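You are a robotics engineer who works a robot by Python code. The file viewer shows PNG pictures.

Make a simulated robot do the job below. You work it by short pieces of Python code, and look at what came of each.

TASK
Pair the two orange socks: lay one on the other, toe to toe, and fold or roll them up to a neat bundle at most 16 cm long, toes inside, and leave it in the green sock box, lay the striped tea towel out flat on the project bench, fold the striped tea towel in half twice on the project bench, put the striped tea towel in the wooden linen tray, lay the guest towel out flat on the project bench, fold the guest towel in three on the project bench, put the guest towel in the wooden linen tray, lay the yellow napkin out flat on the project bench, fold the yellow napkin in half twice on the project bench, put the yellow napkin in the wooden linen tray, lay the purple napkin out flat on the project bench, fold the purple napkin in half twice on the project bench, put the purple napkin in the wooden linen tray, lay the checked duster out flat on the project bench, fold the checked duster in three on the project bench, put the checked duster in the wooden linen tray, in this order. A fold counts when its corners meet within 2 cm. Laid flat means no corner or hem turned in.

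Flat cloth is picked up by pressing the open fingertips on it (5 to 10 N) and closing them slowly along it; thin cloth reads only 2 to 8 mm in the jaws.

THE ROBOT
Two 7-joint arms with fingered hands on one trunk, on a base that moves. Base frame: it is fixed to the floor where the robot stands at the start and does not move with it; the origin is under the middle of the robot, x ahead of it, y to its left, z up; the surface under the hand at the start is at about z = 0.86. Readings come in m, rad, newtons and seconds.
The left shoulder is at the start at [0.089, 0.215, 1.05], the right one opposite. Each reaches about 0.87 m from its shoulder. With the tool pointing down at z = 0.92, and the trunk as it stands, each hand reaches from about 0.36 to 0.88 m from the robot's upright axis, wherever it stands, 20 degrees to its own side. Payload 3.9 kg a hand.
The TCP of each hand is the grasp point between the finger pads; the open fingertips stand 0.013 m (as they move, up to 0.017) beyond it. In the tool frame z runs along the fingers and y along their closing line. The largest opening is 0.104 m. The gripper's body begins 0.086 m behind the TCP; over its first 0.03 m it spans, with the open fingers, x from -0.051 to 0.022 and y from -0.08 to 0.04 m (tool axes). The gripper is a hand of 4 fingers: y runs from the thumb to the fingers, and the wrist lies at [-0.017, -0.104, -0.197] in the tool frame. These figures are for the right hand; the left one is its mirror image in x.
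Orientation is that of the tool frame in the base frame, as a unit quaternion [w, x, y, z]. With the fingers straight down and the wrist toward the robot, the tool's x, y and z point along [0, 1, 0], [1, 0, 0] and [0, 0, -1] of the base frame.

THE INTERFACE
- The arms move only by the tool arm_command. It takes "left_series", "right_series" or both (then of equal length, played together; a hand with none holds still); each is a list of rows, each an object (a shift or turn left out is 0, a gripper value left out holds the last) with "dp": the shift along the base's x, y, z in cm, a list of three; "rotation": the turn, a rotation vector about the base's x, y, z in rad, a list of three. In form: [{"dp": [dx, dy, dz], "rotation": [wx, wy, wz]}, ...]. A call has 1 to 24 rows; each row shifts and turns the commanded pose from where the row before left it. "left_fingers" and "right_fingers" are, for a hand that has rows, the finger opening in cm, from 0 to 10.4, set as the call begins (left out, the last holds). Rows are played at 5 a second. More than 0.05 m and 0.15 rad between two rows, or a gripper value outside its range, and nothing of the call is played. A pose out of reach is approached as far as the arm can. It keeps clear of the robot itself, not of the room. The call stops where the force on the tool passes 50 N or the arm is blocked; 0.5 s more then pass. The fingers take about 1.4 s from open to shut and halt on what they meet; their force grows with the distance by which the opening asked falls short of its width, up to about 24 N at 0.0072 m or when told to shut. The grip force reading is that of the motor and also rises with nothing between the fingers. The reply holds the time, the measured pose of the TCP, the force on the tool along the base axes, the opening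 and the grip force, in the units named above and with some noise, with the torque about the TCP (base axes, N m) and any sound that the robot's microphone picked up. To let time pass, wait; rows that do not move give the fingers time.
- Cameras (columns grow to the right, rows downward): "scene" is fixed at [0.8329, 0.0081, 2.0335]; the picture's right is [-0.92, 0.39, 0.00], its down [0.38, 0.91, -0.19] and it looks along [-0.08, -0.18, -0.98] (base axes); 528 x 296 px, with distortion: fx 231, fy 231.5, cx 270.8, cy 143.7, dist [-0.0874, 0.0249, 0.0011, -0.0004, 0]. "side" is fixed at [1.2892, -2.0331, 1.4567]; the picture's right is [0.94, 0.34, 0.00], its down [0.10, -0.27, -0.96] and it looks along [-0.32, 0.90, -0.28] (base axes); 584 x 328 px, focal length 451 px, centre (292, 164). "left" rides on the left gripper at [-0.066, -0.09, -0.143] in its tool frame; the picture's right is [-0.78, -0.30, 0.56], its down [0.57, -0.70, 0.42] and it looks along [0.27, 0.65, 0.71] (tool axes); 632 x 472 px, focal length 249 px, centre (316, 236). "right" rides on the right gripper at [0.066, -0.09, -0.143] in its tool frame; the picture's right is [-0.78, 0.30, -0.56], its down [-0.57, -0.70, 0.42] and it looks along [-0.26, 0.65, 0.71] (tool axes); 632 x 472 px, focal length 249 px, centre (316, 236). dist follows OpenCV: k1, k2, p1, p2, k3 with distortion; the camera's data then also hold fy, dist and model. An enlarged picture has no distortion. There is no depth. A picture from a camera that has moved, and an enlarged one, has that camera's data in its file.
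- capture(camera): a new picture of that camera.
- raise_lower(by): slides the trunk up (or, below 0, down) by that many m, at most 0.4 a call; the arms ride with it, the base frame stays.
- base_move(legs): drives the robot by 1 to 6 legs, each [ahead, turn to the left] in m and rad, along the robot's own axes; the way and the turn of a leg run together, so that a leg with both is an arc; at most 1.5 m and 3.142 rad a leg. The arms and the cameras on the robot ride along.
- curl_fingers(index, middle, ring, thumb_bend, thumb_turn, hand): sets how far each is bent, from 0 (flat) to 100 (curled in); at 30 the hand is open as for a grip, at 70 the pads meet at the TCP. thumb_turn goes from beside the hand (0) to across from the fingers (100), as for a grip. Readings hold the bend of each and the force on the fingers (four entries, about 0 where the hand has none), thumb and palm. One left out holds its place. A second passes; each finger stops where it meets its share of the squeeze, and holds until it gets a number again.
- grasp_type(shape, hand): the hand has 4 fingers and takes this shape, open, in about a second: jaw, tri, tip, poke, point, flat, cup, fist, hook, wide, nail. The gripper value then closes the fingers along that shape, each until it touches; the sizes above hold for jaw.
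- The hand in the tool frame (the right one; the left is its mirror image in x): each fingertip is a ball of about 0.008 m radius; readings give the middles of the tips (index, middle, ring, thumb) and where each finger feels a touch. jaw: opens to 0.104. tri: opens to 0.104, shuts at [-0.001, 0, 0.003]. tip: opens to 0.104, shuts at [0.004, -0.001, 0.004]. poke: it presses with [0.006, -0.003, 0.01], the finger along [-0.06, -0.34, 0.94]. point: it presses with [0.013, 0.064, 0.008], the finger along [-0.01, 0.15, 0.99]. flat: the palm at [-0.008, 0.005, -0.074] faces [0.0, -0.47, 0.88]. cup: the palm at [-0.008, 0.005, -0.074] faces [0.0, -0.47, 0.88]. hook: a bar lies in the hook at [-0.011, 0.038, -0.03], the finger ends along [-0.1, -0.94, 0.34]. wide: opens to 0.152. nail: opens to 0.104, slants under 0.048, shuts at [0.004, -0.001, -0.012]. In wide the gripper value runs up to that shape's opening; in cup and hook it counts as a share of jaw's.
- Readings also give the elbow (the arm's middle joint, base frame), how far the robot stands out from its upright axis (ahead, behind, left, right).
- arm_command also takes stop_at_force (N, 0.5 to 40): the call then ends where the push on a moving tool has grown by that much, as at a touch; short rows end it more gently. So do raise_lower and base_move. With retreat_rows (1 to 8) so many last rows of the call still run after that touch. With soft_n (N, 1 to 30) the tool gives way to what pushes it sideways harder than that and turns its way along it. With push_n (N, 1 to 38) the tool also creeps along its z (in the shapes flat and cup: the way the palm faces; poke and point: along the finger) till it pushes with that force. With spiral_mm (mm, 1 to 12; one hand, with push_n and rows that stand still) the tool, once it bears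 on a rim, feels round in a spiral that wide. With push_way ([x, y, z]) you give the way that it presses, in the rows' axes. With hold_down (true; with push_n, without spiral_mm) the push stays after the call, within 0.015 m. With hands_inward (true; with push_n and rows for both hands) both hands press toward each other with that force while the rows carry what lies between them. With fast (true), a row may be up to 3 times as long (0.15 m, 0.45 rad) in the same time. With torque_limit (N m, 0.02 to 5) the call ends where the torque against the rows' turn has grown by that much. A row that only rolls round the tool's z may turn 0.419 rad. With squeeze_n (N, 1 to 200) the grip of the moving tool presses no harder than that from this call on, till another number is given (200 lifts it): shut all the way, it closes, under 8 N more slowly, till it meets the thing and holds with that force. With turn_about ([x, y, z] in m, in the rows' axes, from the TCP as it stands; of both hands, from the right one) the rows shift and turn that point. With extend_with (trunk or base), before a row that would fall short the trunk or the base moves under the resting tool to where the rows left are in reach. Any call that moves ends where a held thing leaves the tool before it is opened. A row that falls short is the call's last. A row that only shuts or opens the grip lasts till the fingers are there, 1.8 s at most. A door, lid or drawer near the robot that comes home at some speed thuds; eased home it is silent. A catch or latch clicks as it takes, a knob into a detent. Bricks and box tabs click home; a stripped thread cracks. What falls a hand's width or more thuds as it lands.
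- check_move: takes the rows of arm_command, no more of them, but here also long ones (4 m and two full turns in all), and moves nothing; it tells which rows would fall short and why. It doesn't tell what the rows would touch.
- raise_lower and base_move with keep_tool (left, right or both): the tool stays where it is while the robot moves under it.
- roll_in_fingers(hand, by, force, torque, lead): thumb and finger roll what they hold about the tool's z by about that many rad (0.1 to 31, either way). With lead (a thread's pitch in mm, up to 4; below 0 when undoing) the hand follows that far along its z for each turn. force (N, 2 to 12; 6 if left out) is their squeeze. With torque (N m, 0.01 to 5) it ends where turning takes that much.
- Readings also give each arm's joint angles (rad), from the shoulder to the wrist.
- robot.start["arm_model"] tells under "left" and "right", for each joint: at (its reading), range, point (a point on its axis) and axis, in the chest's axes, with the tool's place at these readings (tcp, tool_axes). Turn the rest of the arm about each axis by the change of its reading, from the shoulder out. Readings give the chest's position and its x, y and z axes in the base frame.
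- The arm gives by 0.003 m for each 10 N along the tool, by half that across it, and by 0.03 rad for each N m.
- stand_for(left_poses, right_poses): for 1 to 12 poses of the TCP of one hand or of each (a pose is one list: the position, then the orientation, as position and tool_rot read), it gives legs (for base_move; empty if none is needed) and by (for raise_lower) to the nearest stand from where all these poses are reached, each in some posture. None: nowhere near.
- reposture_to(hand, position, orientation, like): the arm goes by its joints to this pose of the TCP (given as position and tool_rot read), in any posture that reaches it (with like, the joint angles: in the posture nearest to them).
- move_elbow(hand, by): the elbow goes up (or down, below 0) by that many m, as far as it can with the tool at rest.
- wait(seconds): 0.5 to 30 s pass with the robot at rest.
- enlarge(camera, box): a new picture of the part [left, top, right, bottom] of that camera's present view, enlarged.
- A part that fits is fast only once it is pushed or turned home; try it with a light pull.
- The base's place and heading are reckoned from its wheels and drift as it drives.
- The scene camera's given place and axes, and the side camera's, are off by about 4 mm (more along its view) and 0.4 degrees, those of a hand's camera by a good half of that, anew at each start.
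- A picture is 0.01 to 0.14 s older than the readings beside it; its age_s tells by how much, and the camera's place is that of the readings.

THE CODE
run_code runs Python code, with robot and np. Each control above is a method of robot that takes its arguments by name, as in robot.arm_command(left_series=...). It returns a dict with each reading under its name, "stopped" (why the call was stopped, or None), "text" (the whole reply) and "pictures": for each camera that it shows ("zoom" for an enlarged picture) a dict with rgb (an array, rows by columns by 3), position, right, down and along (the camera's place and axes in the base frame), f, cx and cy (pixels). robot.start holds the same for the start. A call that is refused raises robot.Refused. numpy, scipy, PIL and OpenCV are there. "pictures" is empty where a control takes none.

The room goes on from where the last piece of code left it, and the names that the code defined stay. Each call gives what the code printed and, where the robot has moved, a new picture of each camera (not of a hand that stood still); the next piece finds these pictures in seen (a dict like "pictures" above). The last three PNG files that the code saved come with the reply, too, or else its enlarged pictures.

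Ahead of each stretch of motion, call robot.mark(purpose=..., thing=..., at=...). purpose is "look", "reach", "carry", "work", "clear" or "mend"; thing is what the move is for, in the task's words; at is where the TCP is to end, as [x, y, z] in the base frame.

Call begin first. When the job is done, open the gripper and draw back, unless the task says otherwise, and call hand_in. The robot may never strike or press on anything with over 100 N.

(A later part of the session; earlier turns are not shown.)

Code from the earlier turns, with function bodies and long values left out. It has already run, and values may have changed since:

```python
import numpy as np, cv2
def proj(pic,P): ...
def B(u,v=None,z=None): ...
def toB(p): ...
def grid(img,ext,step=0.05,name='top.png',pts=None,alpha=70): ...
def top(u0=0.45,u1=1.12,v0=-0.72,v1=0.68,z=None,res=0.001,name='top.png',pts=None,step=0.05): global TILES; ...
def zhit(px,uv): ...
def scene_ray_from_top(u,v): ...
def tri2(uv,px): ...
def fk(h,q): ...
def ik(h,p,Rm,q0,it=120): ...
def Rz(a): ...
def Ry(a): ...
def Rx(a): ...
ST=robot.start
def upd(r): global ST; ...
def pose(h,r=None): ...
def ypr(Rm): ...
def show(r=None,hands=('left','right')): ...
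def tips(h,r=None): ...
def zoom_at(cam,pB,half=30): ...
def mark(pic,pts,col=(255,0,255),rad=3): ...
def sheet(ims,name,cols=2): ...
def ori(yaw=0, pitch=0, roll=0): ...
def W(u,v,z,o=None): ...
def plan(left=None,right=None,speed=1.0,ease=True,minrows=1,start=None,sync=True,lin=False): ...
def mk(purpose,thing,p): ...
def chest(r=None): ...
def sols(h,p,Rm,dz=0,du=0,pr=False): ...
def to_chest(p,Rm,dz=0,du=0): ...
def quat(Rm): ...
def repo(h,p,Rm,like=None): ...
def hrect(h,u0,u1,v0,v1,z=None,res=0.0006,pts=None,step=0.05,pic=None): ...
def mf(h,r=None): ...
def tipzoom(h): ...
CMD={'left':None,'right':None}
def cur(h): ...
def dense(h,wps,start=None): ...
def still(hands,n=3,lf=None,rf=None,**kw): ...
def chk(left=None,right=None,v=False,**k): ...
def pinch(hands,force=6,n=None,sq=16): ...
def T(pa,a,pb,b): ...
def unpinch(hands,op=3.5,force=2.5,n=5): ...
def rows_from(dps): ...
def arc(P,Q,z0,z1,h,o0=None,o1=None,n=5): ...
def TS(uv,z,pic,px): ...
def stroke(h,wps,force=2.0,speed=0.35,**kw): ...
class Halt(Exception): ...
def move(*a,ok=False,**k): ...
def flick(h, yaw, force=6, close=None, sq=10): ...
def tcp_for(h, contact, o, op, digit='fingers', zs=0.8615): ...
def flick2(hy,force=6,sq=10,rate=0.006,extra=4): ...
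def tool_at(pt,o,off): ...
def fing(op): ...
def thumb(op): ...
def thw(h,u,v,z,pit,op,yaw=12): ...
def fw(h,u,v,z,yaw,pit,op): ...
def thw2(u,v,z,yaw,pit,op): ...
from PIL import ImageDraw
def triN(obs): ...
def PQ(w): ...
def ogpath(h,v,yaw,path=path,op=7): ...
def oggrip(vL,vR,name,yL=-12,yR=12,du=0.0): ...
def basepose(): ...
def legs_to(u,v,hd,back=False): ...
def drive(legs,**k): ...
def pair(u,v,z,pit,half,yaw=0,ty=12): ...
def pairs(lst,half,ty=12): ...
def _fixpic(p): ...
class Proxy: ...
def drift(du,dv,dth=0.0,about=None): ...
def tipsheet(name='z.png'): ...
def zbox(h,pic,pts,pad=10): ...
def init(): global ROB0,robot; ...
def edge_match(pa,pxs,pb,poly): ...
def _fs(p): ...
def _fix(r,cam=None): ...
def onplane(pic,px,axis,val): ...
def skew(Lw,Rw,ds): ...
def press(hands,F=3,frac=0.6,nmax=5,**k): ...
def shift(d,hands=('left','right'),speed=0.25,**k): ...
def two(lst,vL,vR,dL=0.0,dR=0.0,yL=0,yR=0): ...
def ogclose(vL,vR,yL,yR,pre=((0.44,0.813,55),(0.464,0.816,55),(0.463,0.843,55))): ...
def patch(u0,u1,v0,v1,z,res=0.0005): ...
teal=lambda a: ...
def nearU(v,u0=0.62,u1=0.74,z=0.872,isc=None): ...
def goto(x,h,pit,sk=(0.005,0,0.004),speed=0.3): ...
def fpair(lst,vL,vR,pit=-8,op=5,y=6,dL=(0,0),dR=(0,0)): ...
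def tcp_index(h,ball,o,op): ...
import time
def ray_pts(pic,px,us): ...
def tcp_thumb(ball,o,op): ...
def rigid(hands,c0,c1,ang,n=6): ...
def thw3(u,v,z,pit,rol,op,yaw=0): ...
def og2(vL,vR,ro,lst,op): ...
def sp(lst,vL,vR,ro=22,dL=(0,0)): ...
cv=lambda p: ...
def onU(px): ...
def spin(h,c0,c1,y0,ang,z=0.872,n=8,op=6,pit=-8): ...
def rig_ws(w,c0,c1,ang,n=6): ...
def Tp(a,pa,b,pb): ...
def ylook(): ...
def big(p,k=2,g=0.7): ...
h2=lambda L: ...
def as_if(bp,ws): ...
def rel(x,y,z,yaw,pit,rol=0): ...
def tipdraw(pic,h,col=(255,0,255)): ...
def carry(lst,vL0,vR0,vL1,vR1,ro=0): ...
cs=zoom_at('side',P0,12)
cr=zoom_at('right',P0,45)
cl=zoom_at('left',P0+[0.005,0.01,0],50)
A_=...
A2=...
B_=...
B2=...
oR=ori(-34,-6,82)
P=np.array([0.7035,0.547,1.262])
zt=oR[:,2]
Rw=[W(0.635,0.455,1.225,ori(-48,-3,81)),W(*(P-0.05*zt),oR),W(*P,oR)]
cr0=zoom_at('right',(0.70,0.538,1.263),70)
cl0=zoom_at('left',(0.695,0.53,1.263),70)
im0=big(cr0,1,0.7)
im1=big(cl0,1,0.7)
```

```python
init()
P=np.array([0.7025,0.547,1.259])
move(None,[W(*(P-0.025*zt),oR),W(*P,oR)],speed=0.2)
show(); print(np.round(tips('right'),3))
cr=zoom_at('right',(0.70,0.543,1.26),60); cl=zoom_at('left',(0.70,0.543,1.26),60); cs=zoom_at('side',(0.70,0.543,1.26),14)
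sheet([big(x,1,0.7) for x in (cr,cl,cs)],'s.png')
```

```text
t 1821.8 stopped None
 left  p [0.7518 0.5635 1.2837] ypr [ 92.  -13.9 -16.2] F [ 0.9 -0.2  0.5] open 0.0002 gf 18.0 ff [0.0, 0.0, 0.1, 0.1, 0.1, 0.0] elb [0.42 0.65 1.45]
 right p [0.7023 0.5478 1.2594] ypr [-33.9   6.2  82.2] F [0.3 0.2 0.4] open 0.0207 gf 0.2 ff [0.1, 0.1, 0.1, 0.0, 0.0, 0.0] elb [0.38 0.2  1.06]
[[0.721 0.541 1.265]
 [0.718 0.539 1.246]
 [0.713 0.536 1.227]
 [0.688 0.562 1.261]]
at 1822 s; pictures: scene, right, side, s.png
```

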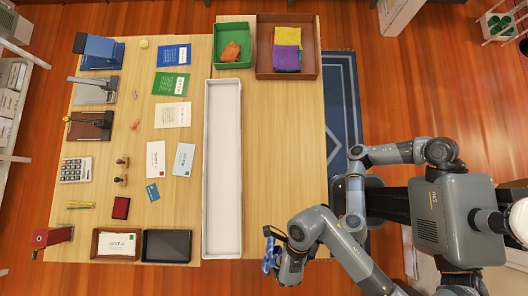

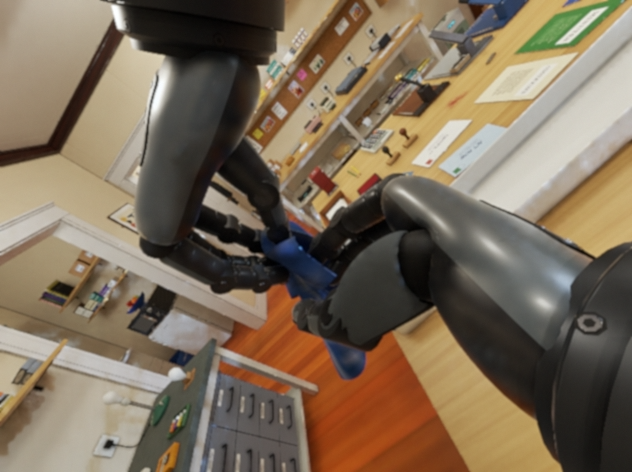

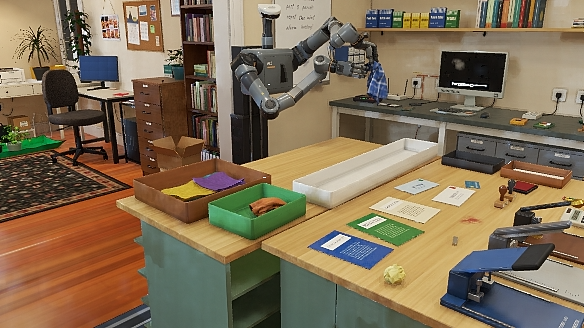

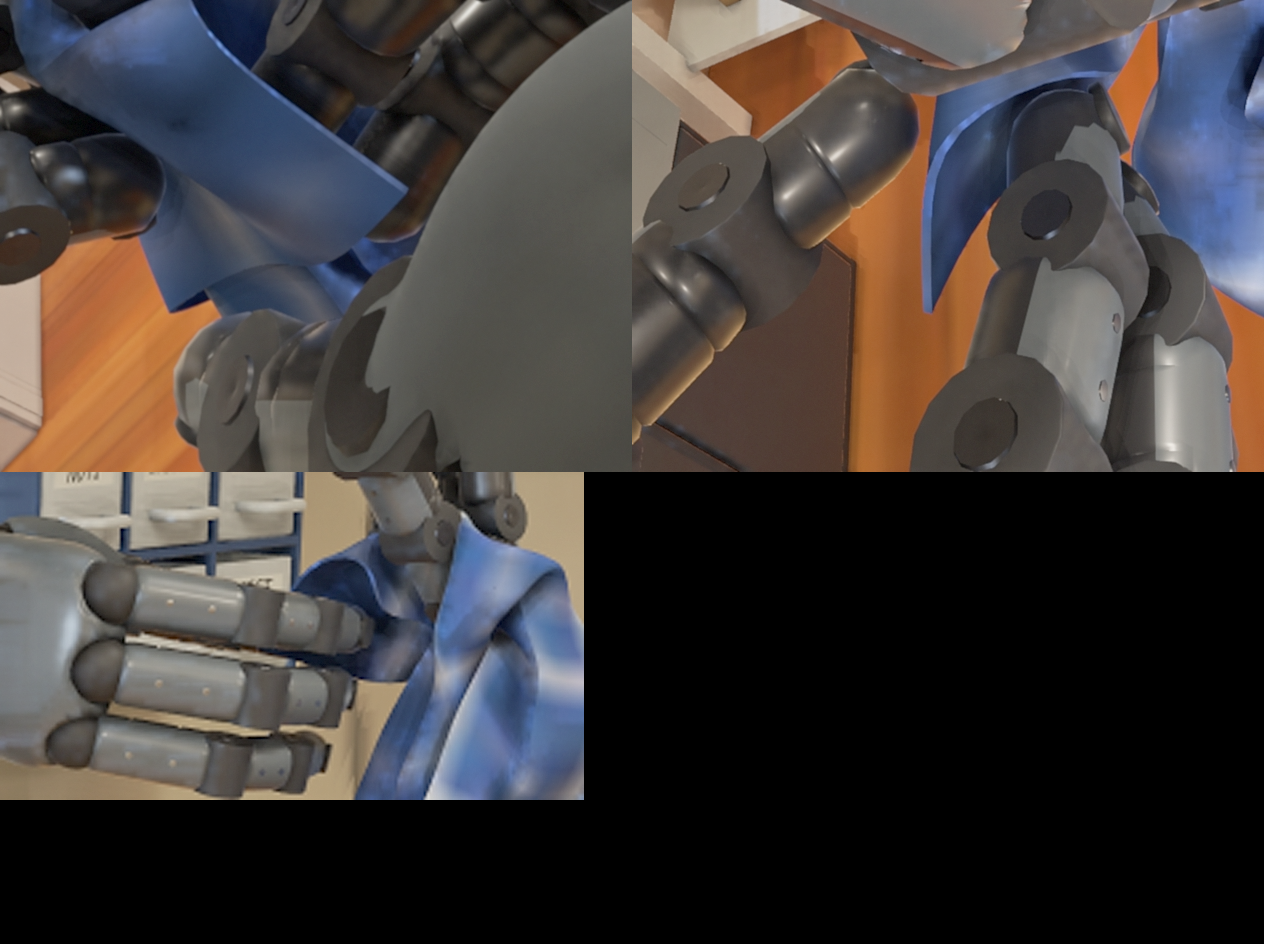

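```python
init()
move(None,[W(0.7035,0.547,1.2635,oR)],speed=0.15)
still(['right'],6,rf=0,squeeze_n=18)
show()
cr=zoom_at('right',(0.703,0.547,1.263),55); cl=zoom_at('left',(0.70,0.543,1.263),55)
sheet([big(x,1,0.7) for x in (cr,cl)],'s.png')
```

```text
t 1824.8 stopped None
 left  p [0.7515 0.5633 1.284 ] ypr [ 91.8 -14.  -16.2] F [ 0.3  0.5 -0.8] open 0.0002 gf 17.5 ff [0.1, 0.1, 0.0, 0.0, 0.0, 0.0] elb [0.42 0.65 1.45]
 right p [0.7033 0.5484 1.2643] ypr [-33.9   6.2  82.2] F [0.2 0.2 0.4] open 0.0 gf 18.4 ff [0.0, 0.0, 0.1, 0.0, 0.1, 0.0] elb [0.39 0.2  1.06]
at 1825 s; pictures: scene, right, side, s.png
```

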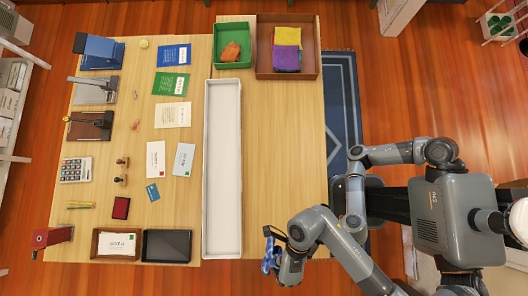

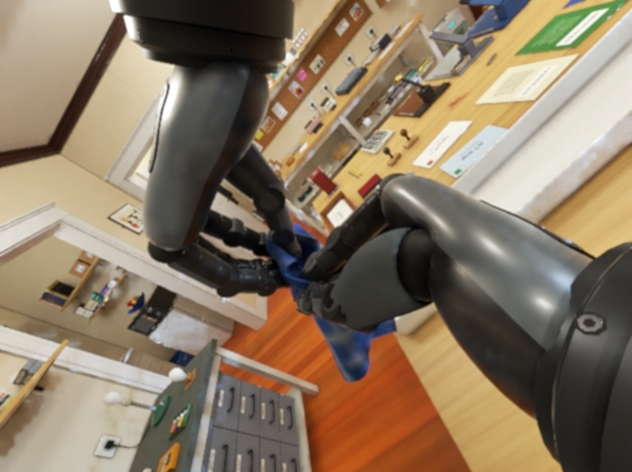

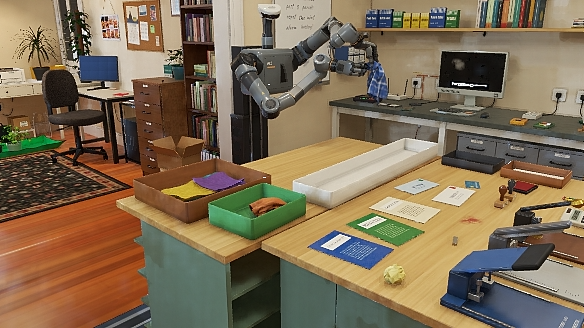

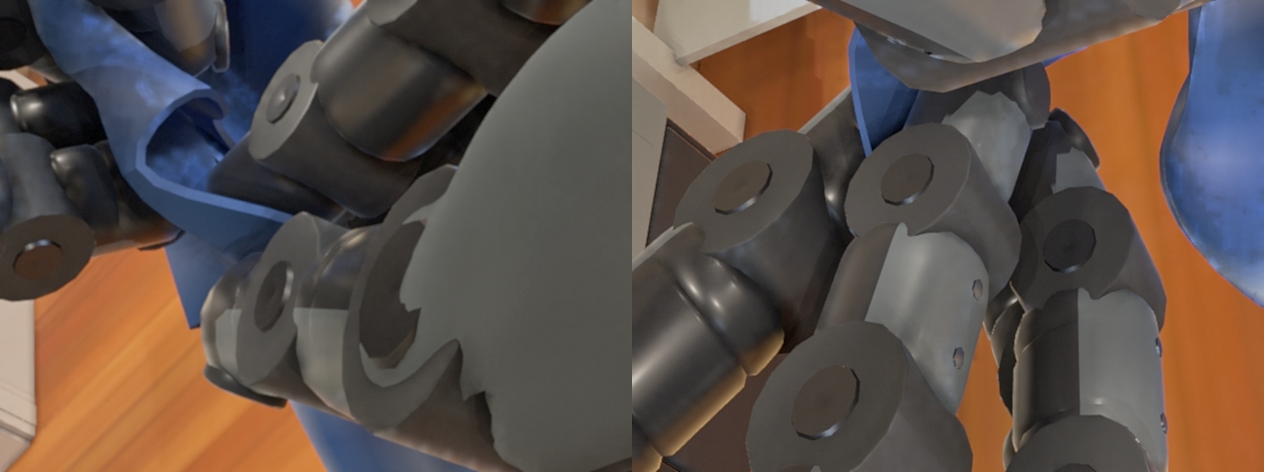

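```python
init()
CMD['left']=CMD['right']=None
Lw=[W(0.77,0.60,1.325,ori(90,14,-17)),W(0.76,0.68,1.325,ori(80,12,-25)),W(0.70,0.68,1.25,ori(58,6,-55)),W(0.665,0.53,1.13,ori(34,0,-78))]
Rw=[W(0.692,0.505,1.258,ori(-36,-3,78)),W(0.705,0.40,1.265,ori(-40,5,55)),W(0.73,0.31,1.305,ori(-32,12,30)),W(0.745,0.29,1.335,ori(-22,14,18))]
ok=chk(Lw,Rw); print(ok)
if ok:
    mk('work','checked duster',(0.745,0.29,1.335))
    p,R=pose('left')
    move([W(p[0]+0.006,p[1]+0.004,p[2]+0.004,R)],None,lf=3.2,minrows=5,speed=0.3)
    time.sleep(1)
    cr=zoom_at('right',(0.708,0.547,1.24),200); cs=zoom_at('side',(0.72,0.55,1.12),80)
    sheet([big(x,1) for x in (cr,cs)],'s.png')
```

```text
True
OFF left [ 0.0034 -0.0019  0.0036]
at 1829 s; pictures: scene, left, side, s.png
```

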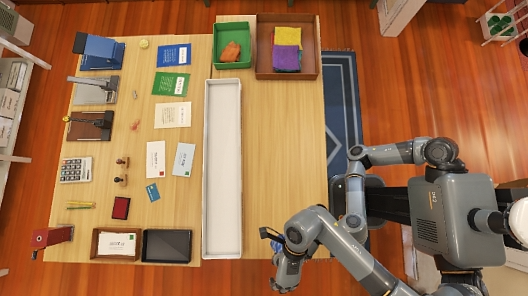

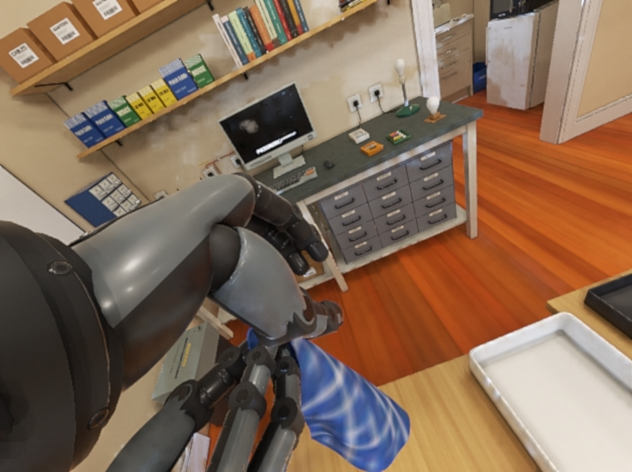

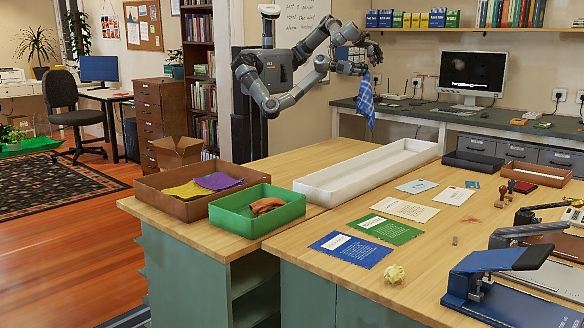

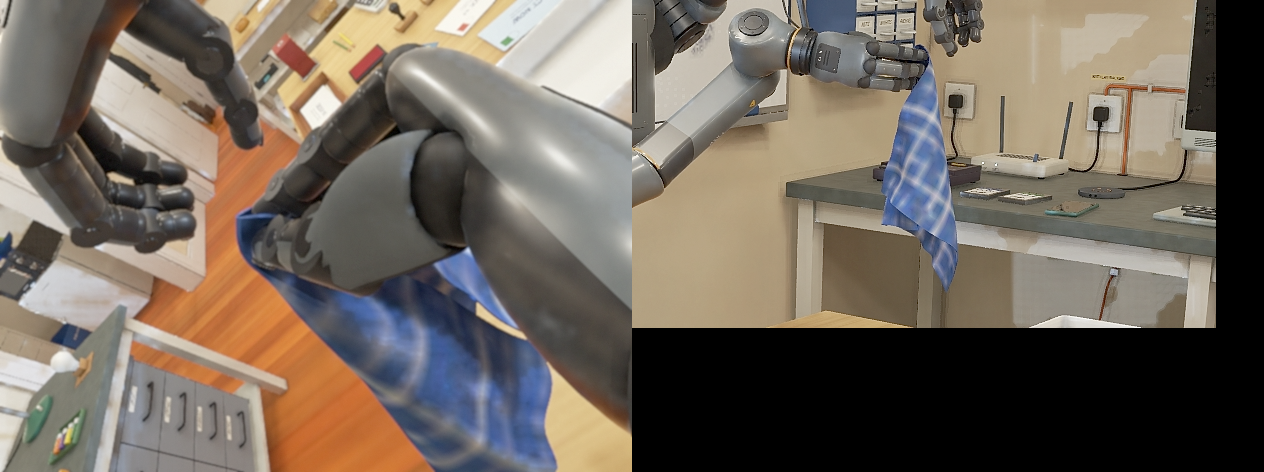

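```python
init()
Rw=[W(0.692,0.505,1.258,ori(-36,-3,78)),W(0.705,0.40,1.265,ori(-40,5,55)),W(0.73,0.31,1.29,ori(-32,12,30)),W(0.745,0.29,1.31,ori(-22,14,18))]
Lw[-1]=W(0.665,0.51,1.13,ori(34,0,-78))
ok=chk(Lw,Rw); print(ok)
if ok:
    move(Lw,Rw,speed=0.45)
    time.sleep(3)
    show()
    p=pose('right')[0]
    a=zoom_at('side',p-[0,0,0.16],75); b=zoom_at('scene',p-[0,0,0.15],36); c=zoom_at('left',p-[0,0,0.17],150); d=zoom_at('right',p-[0,0,0.15],120)
    sheet([big(x,1,0.8) for x in (a,b,c,d)],'s.png')
```

```text
True
t 1840.9 stopped None
 left  p [0.6639 0.5102 1.1321] ypr [ 34.   -0.4 -77.8] F [-0.3  0.3  1. ] open 0.0319 gf 0.0 ff [0.0, 0.0, 0.0, 0.0, 0.1, 0.0] elb [0.25 0.88 1.1 ]
 right p [0.7439 0.2876 1.3103] ypr [-22.3 -14.2  18.1] F [-0.9 -0.6 -0.1] open 0.0 gf 18.0 ff [0.0, 0.0, 0.0, 0.0, 0.1, 0.0] elb [0.43 0.07 1.21]
at 1842 s; pictures: scene, right, left, side, s.png
```

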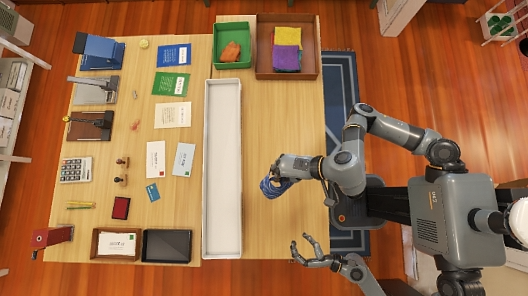

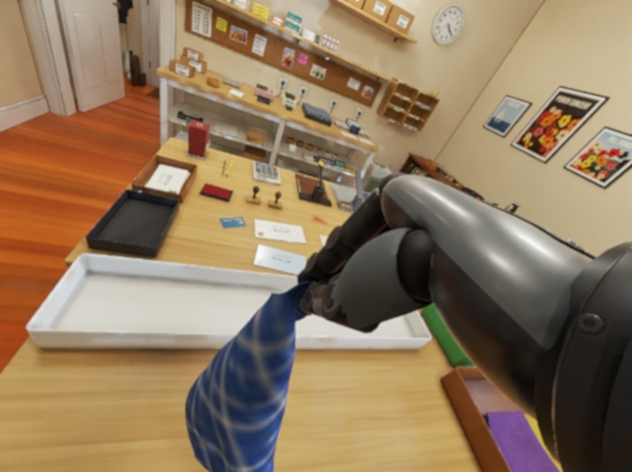

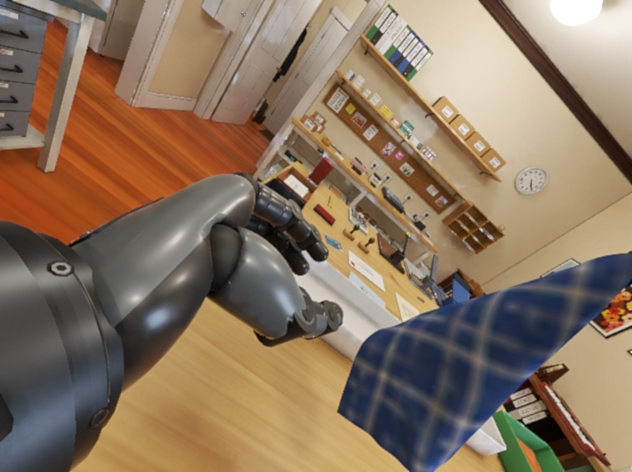

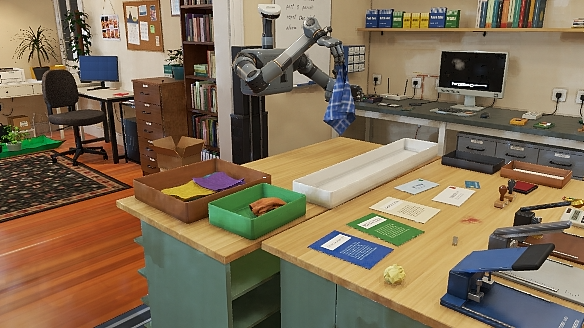

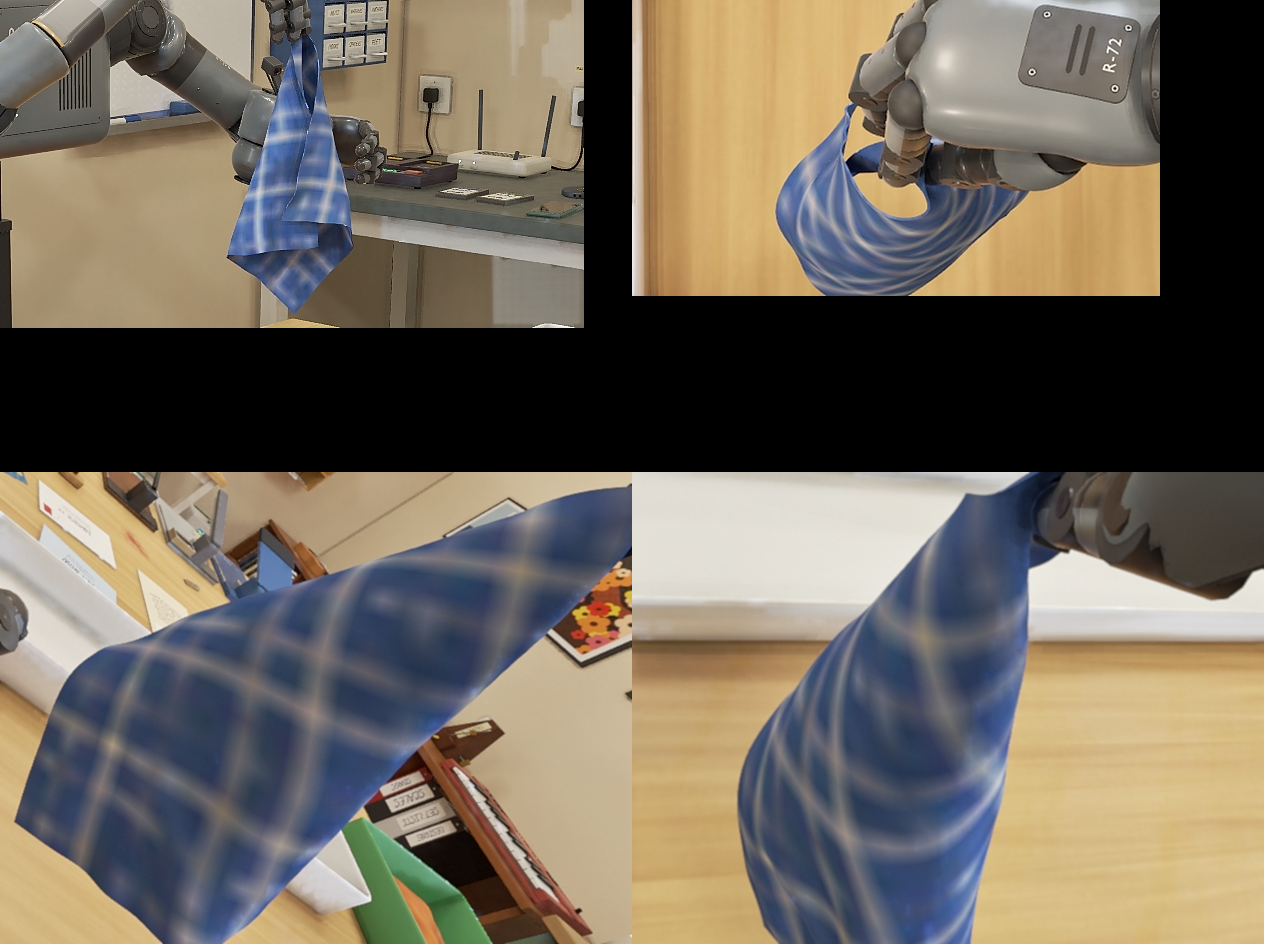

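```python
init()
print(T(a,(296,313),c,(16,350)))
for endyaw in (-112,-105,-98):
    Rw=[W(0.745,0.27,1.31,ori(-52,14,14)),W(0.745,0.255,1.31,ori(-80,14,15)),W(0.745,0.25,1.31,ori(endyaw,14,18))]
    Lw=[W(0.645,0.47,1.15,ori(45,0,-79)),W(0.625,0.42,1.17,ori(55,0,-80)),W(0.61,0.36,1.18,ori(62,0,-80))]
    ok=chk(Lw,Rw); print(endyaw,ok)
    if ok: break
if ok:
    mk('reach','checked duster',(0.70,0.24,1.12))
    move(Lw,Rw,speed=0.45)
    time.sleep(3)
    show()
    p=pose('right')[0]
    a=zoom_at('side',p-[0,0,0.16],75); b=zoom_at('scene',p-[0,0,0.15],36); c=zoom_at('left',p-[0,0,0.15],170); d=zoom_at('right',p-[0,0,0.15],120)
    sheet([big(x,1,0.8) for x in (a,b,c,d)],'s.png')
```

```text
(array([0.718, 0.342, 0.963]), np.float64(0.0036))
-112 True
t 1847.7 stopped None
 left  p [0.6086 0.3591 1.1781] ypr [ 62.    0.2 -80.1] F [-0.1 -0.5  0. ] open 0.0319 gf 0.0 ff [0.0, 0.1, 0.0, 0.0, 0.0, 0.0] elb [0.32 0.64 1.01]
 right p [0.7448 0.2511 1.3107] ypr [-111.7  -13.9   18.3] F [-0.1  0.1 -0.5] open 0.0 gf 17.8 ff [0.1, 0.1, 0.0, 0.0, 0.0, 0.0] elb [0.42 0.25 1.45]
at 1849 s; pictures: scene, right, left, side, s.png
```

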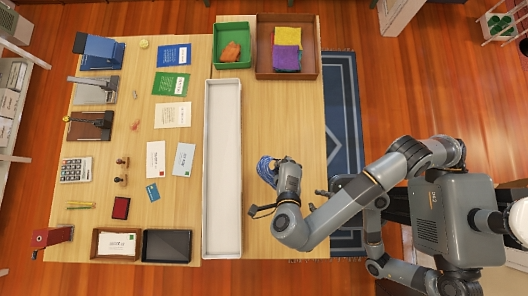

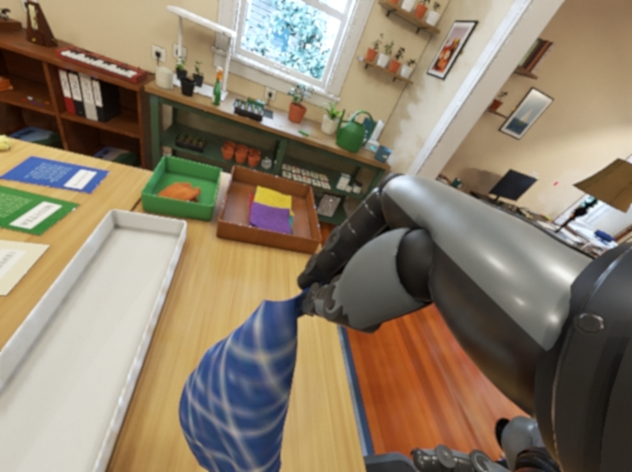

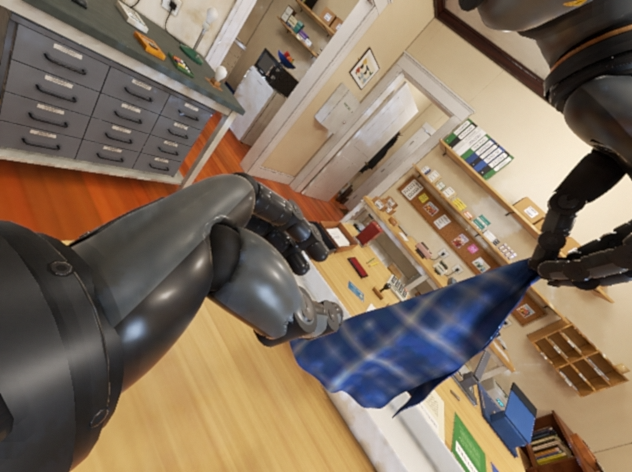

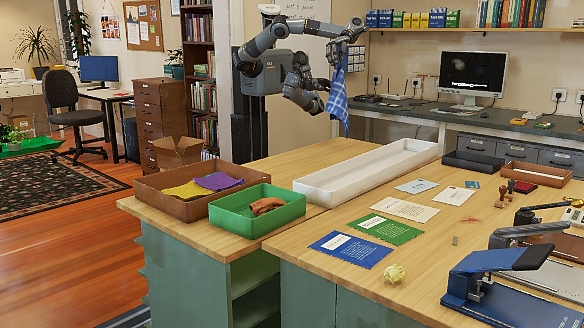

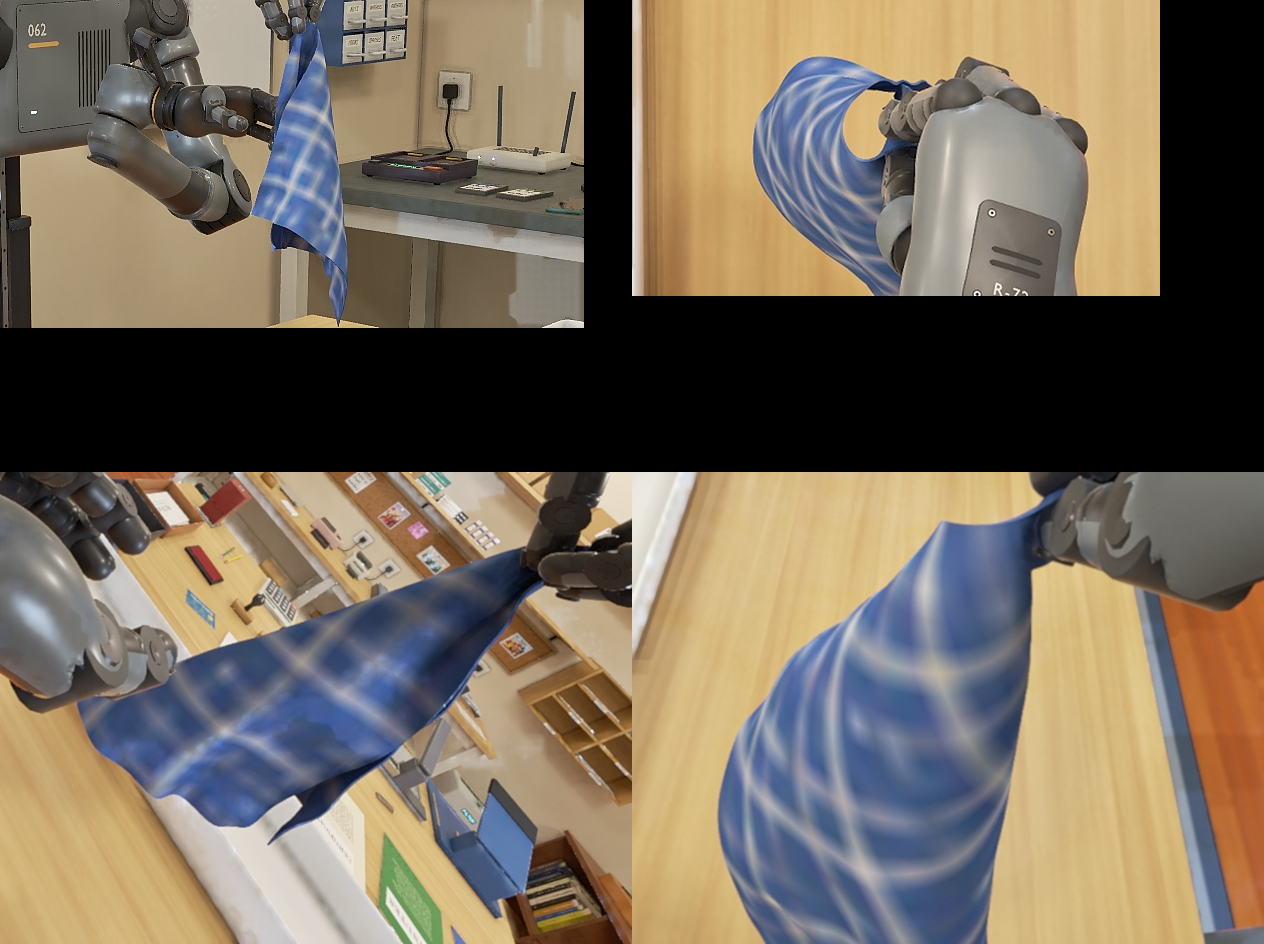

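```python
init()
show()
```

```text
t 1847.7 stopped None
 left  p [0.6086 0.3591 1.1781] ypr [ 62.    0.2 -80.1] F [-0.1 -0.5  0. ] open 0.0319 gf 0.0 ff [0.0, 0.1, 0.0, 0.0, 0.0, 0.0] elb [0.32 0.64 1.01]
 right p [0.7448 0.2511 1.3107] ypr [-111.7  -13.9   18.3] F [-0.1  0.1 -0.5] open 0.0 gf 17.8 ff [0.1, 0.1, 0.0, 0.0, 0.0, 0.0] elb [0.42 0.25 1.45]
at 1849 s; pictures: none, as the robot has not moved
```

```python
init()
a=zoom_at('side',(0.72,0.23,1.15),50)
c=zoom_at('left',(0.70,0.22,1.11),130)
s=zoom_at('scene',(0.72,0.23,1.15),44)
r_=robot.capture(camera='right')['pictures']['right']
big(a,2).save('a.png'); big(c,2).save('c.png'); sheet([big(s,2),big(r_,1)],'s.png')
print(a['rgb'].shape,c['rgb'].shape,s['rgb'].shape)
```

```text
(328, 584, 3) (472, 632, 3) (296, 528, 3)
at 1849 s; pictures: a.png, c.png
```

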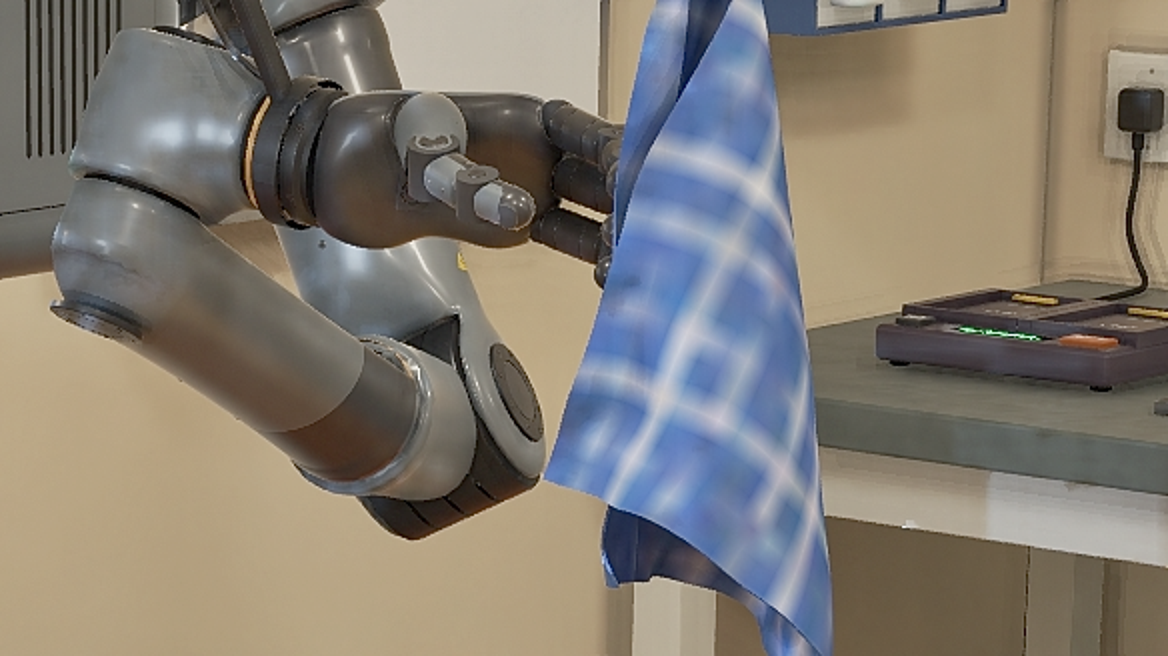

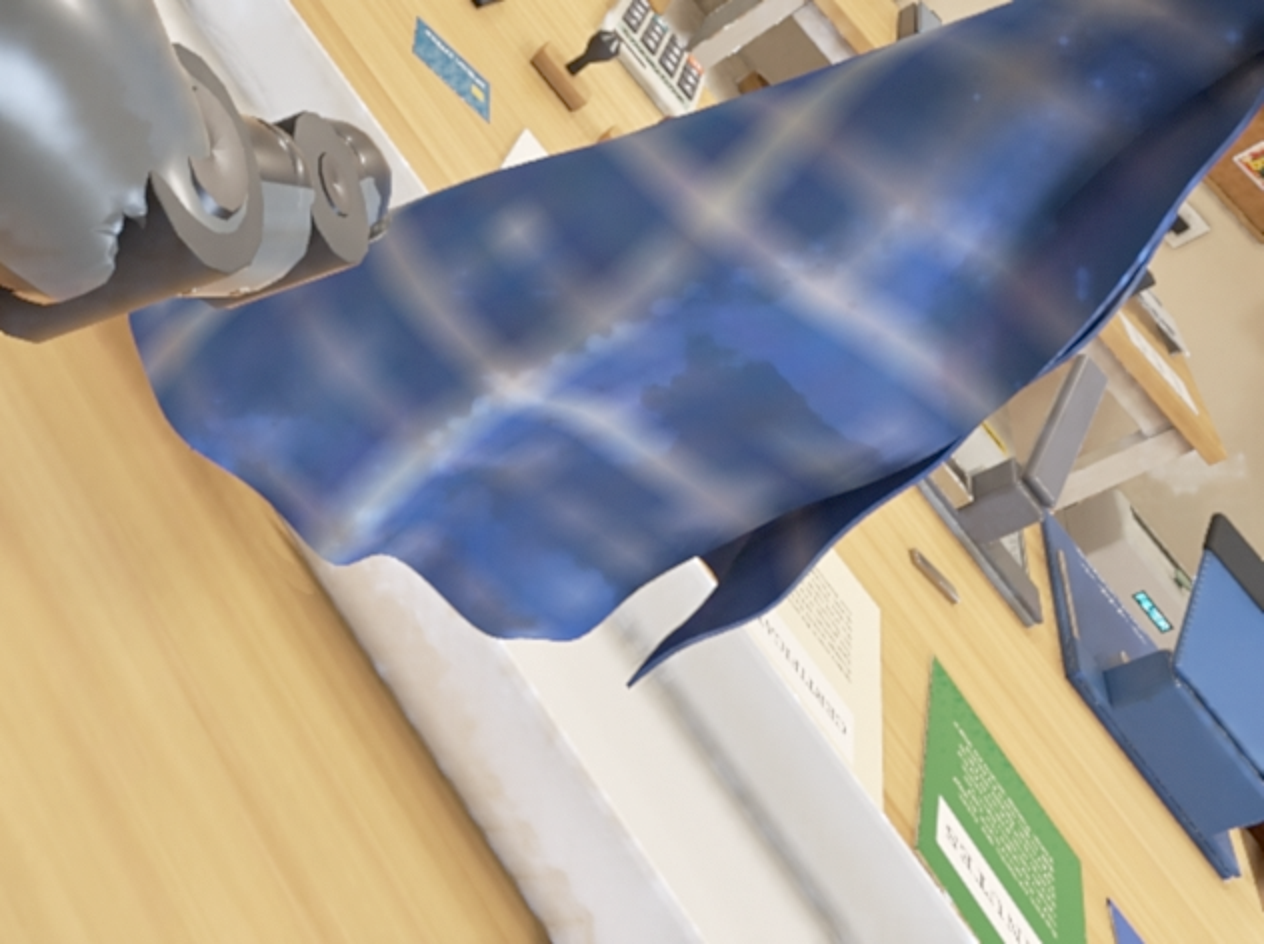

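```python
init()
print(T(a,(272.5,239.5),c,(314,343)))
# hem A (up from the corner)
polyA=h2([(628,686),(668,656),(765,612),(850,530),(920,482),(1000,402),(1085,340),(1150,250),(1200,175),(1262,100)])
print(edge_match(a,h2([(558,430),(573,380),(590,335),(603,295),(618,245),(640,175)]),c,polyA))
polyB=h2([(628,686),(665,640),(716,583),(700,558)])
print(edge_match(a,h2([(570,487),(600,498),(630,510),(660,524)]),c,polyB))
print(pose('right')[0], tips('left'))
print(sheet)
big(s,2).save('s1.png'); big(r_,2).save('r.png')
```

```text
(array([0.716, 0.212, 1.098]), np.float64(0.0004))
[[0.722 0.212 1.117]
 [0.73  0.21  1.138]
 [0.736 0.213 1.155]
 [0.741 0.213 1.171]
 [0.745 0.217 1.19 ]
 [0.753 0.219 1.217]]
[[0.731 0.208 1.097]
 [0.75  0.203 1.096]
 [0.769 0.197 1.094]
 [0.788 0.191 1.092]]
[0.74475436 0.25112019 1.3107    ] [[0.62441558 0.37777191 1.18615249]
 [0.62112555 0.3794464  1.16669736]
 [0.6148866  0.38291098 1.14611552]
 [0.59879825 0.33529645 1.17734694]]
<function sheet at 0x7f428efa28e0>
at 1849 s; pictures: s1.png, r.png
```

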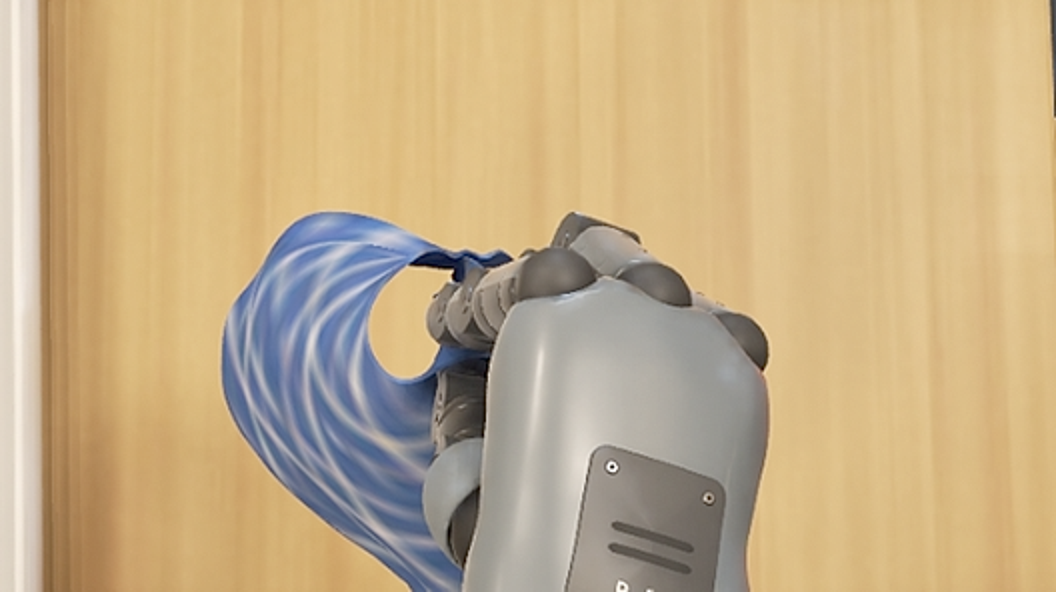

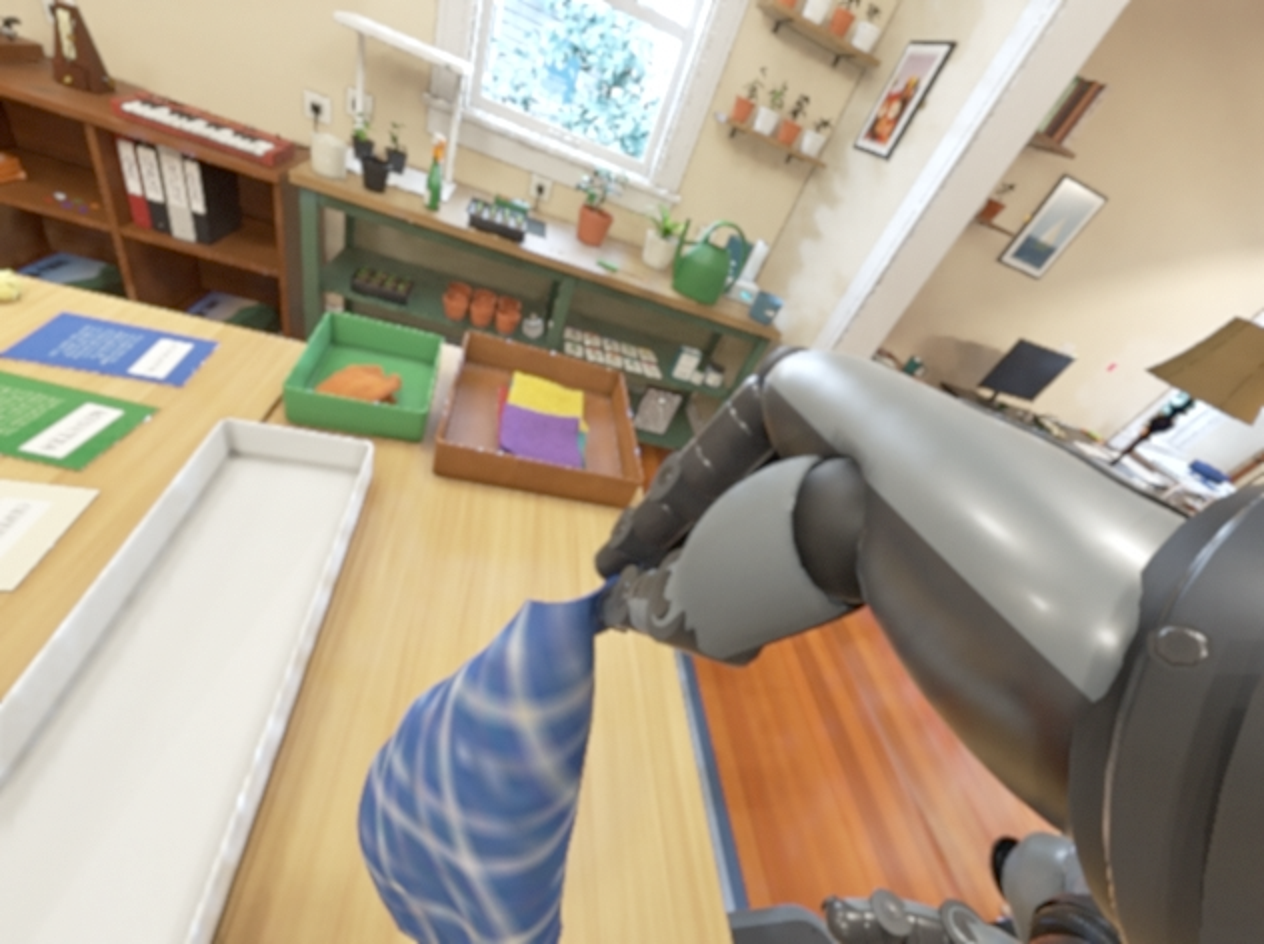

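```python
init()
print('scene corner',T(s,(256,130),a,(272.5,239.5)))
polyC=h2([(575,638),(640,592),(700,558),(830,505),(955,440)])
print(edge_match(a,h2([(610,585),(603,550),(605,510)]),c,polyC))
for px in [(420,378),(470,358),(370,340),(410,266),(330,213)]:
    print(px,onplane(s,(px[0]/2,px[1]/2),2,1.09))
o=ori(72,0,-78)
g=np.array([0.737,0.2085,1.114])
zt=o[:,2]; yt=o[:,1]; print(zt,yt)
pre=g-0.05*zt-0.002*yt
L=[W(*(g-0.10*zt+0.02*yt+[0,0,0.01]),ori(69,0,-79)),W(*pre,o),W(*(g-0.002*yt-0.003*zt),o)]
print([np.round(w[0],3) for w in L]); print(chk(L,None,v=True))
```

```text
scene corner (array([0.722, 0.208, 1.098]), np.float64(0.0052))
[[0.757 0.205 1.064]
 [0.745 0.212 1.074]
 [0.743 0.215 1.088]]
(420, 378) [0.756 0.249 1.09 ]
(470, 358) [0.738 0.242 1.09 ]
(370, 340) [0.773 0.236 1.09 ]
(410, 266) [0.759 0.211 1.09 ]
(330, 213) [0.787 0.192 1.09 ]
[ 0.93027365 -0.30226423 -0.20791169] [0.30901699 0.95105652 0.        ]
[array([0.65 , 0.258, 1.145]), array([0.69 , 0.222, 1.124]), array([0.734, 0.208, 1.115])]
6 rows: left hand would fall short: row 5, 6 (row 5: the arm would meet the robot's body; short by 0.037 m and 0.017 rad; another posture of the arm reaches the last pose; with extend_with the robot looks for a place from which the rows are in reach)
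False
at 1849 s; pictures: scene, side
```

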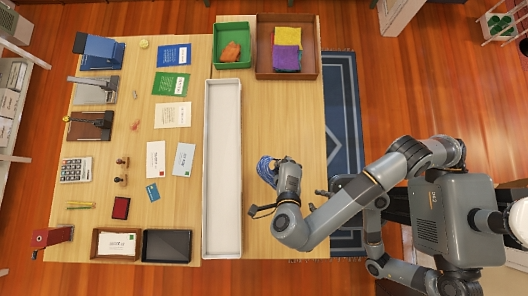

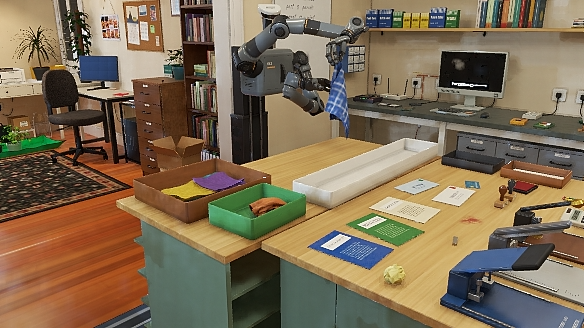

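```python
init()
for yaw,rol in [(66,-78),(60,-78),(55,-78),(60,-88),(66,-90),(50,-80),(60,-68)]:
    o=ori(yaw,0,rol); zt=o[:,2]; yt=o[:,1]
    L=[W(*(g-0.10*zt+0.01*yt+[0,0,0.01]),o),W(*(g-0.05*zt),o),W(*(g-0.003*zt),o)]
    print(yaw,rol,chk(L,None))
print(basepose(), ST['chest position'], ST['left_joint angles'])
```

```text
6 rows: left hand would fall short: row 6 (row 6: the arm would meet the robot's body; short by 0.019 m and 0.0 rad; the last pose is in reach with the trunk moved by -0.05 m; with extend_with the robot looks for a place from which the rows are in reach)
66 -78 False
60 -78 True
55 -78 True
6 rows: left hand would fall short: row 5, 6 (row 5: the arm would meet the robot's body; short by 0.04 m and 0.0 rad; another posture of the arm reaches the last pose; with extend_with the robot looks for a place from which the rows are in reach)
60 -88 False
6 rows: left hand would fall short: row 4, 5, 6 (row 4: the arm would meet the robot's body; short by 0.034 m and 0.017 rad; another posture of the arm reaches the last pose; with extend_with the robot looks for a place from which the rows are in reach)
66 -90 False
50 -80 True
60 -68 True
(np.float64(0.09289683506382787), np.float64(0.42810932264739743), np.float64(0.003575533306316959)) [0.2502241194076347, 0.3578786089060589, 1.2651] [0.483, 0.103, -1.056, 1.962, -0.915, -1.621, 2.587]
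at 1849 s; pictures: scene, side
```

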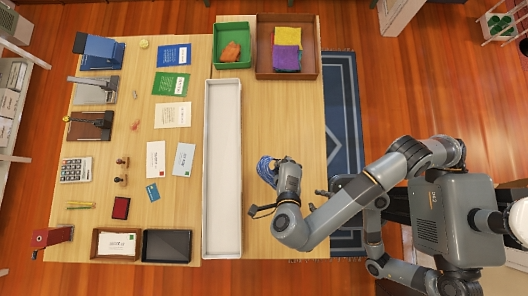

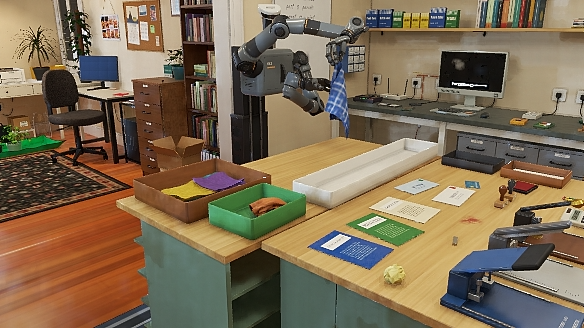

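```python
init()
pR,RR=pose('right')
for dv,du in [(0.05,0),(0.07,0),(0.07,0.02),(0.09,0.0)]:
    d=np.array([du,dv,0]); g2=g+d
    o=ori(72,0,-76); zt=o[:,2]; yt=o[:,1]
    L=[W(*(g2-0.10*zt+0.005*yt+[0,0,0.01]),o),W(*(g2-0.05*zt),o),W(*(g2-0.003*zt),o)]
    R_=[W(*(pR+d*0.8),RR),W(*(pR+d),RR),W(*(pR+d),RR)]
    print(dv,du,chk(L,R_))
```

```text
0.05 0 True
5 rows: right hand would fall short: row 3 (row 3: the arm would meet the robot's body; short by 0.01 m and 0.0 rad; the last pose is in reach with the trunk moved by 0.05 m; with extend_with the robot looks for a place from which the rows are in reach)
0.07 0 False
5 rows: right hand would fall short: row 2, 3 (row 2: the arm would meet the robot's body; short by 0.005 m and 0.0 rad; the last pose is in reach with the trunk moved by 0.05 m; with extend_with the robot looks for a place from which the rows are in reach)
0.07 0.02 False
5 rows: right hand would fall short: row 2, 3 (row 2: the arm would meet the robot's body; short by 0.011 m and 0.0 rad; the last pose is in reach with the trunk moved by 0.1 m; with extend_with the robot looks for a place from which the rows are in reach)
0.09 0.0 False
at 1849 s; pictures: scene, side
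```

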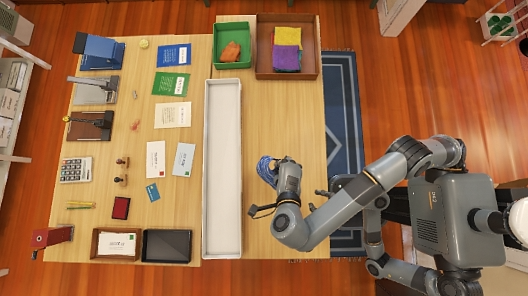

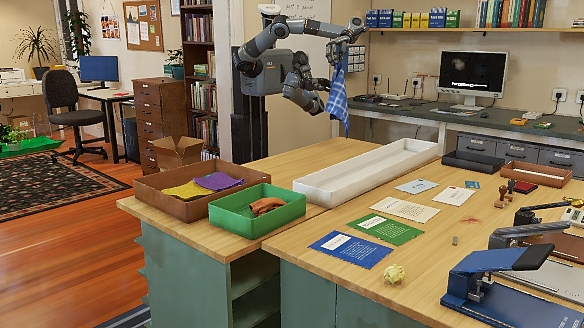

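```python
init()
d=np.array([0,0.05,0]); g2=g+d
o=ori(72,0,-76); zt=o[:,2]; yt=o[:,1]
L=[W(*(g2-0.11*zt+0.01*yt+[0,0,0.01]),o),W(*(g2-0.055*zt),o)]
R_=[W(*(pR+d*0.75),RR),W(*(pR+d),RR)]
mk('reach','checked duster',g2)
move(L,R_,speed=0.3,lf=2.8)
time.sleep(3)
show()
a=zoom_at('side',g2,30)
c=zoom_at('left',g2,130)
s=zoom_at('scene',g2,44)
big(a,2).save('a.png'); big(c,2).save('c.png'); big(s,2).save('s.png')
print(tips('left'))
```

```text
t 1850.9 stopped None
 left  p [0.6892 0.2768 1.1274] ypr [ 71.9   0.3 -76.2] F [-0.6 -0.2  0.6] open 0.0284 gf 0.1 ff [0.0, 0.1, 0.0, 0.0, 0.0, 0.1] elb [0.4  0.57 1.1 ]
 right p [0.7444 0.3022 1.3092] ypr [-111.7  -13.9   18.3] F [-0.3 -0.9 -0.2] open 0.0 gf 18.7 ff [0.0, 0.0, 0.1, 0.0, 0.0, 0.0] elb [0.42 0.31 1.44]
[[0.70147926 0.29579417 1.13545004]
 [0.69805317 0.29733702 1.11515394]
 [0.68905354 0.29933877 1.0966086 ]
 [0.68424343 0.25445878 1.1265477 ]]
at 1851 s; pictures: scene, right, left, side, a.png, c.png, s.png
```

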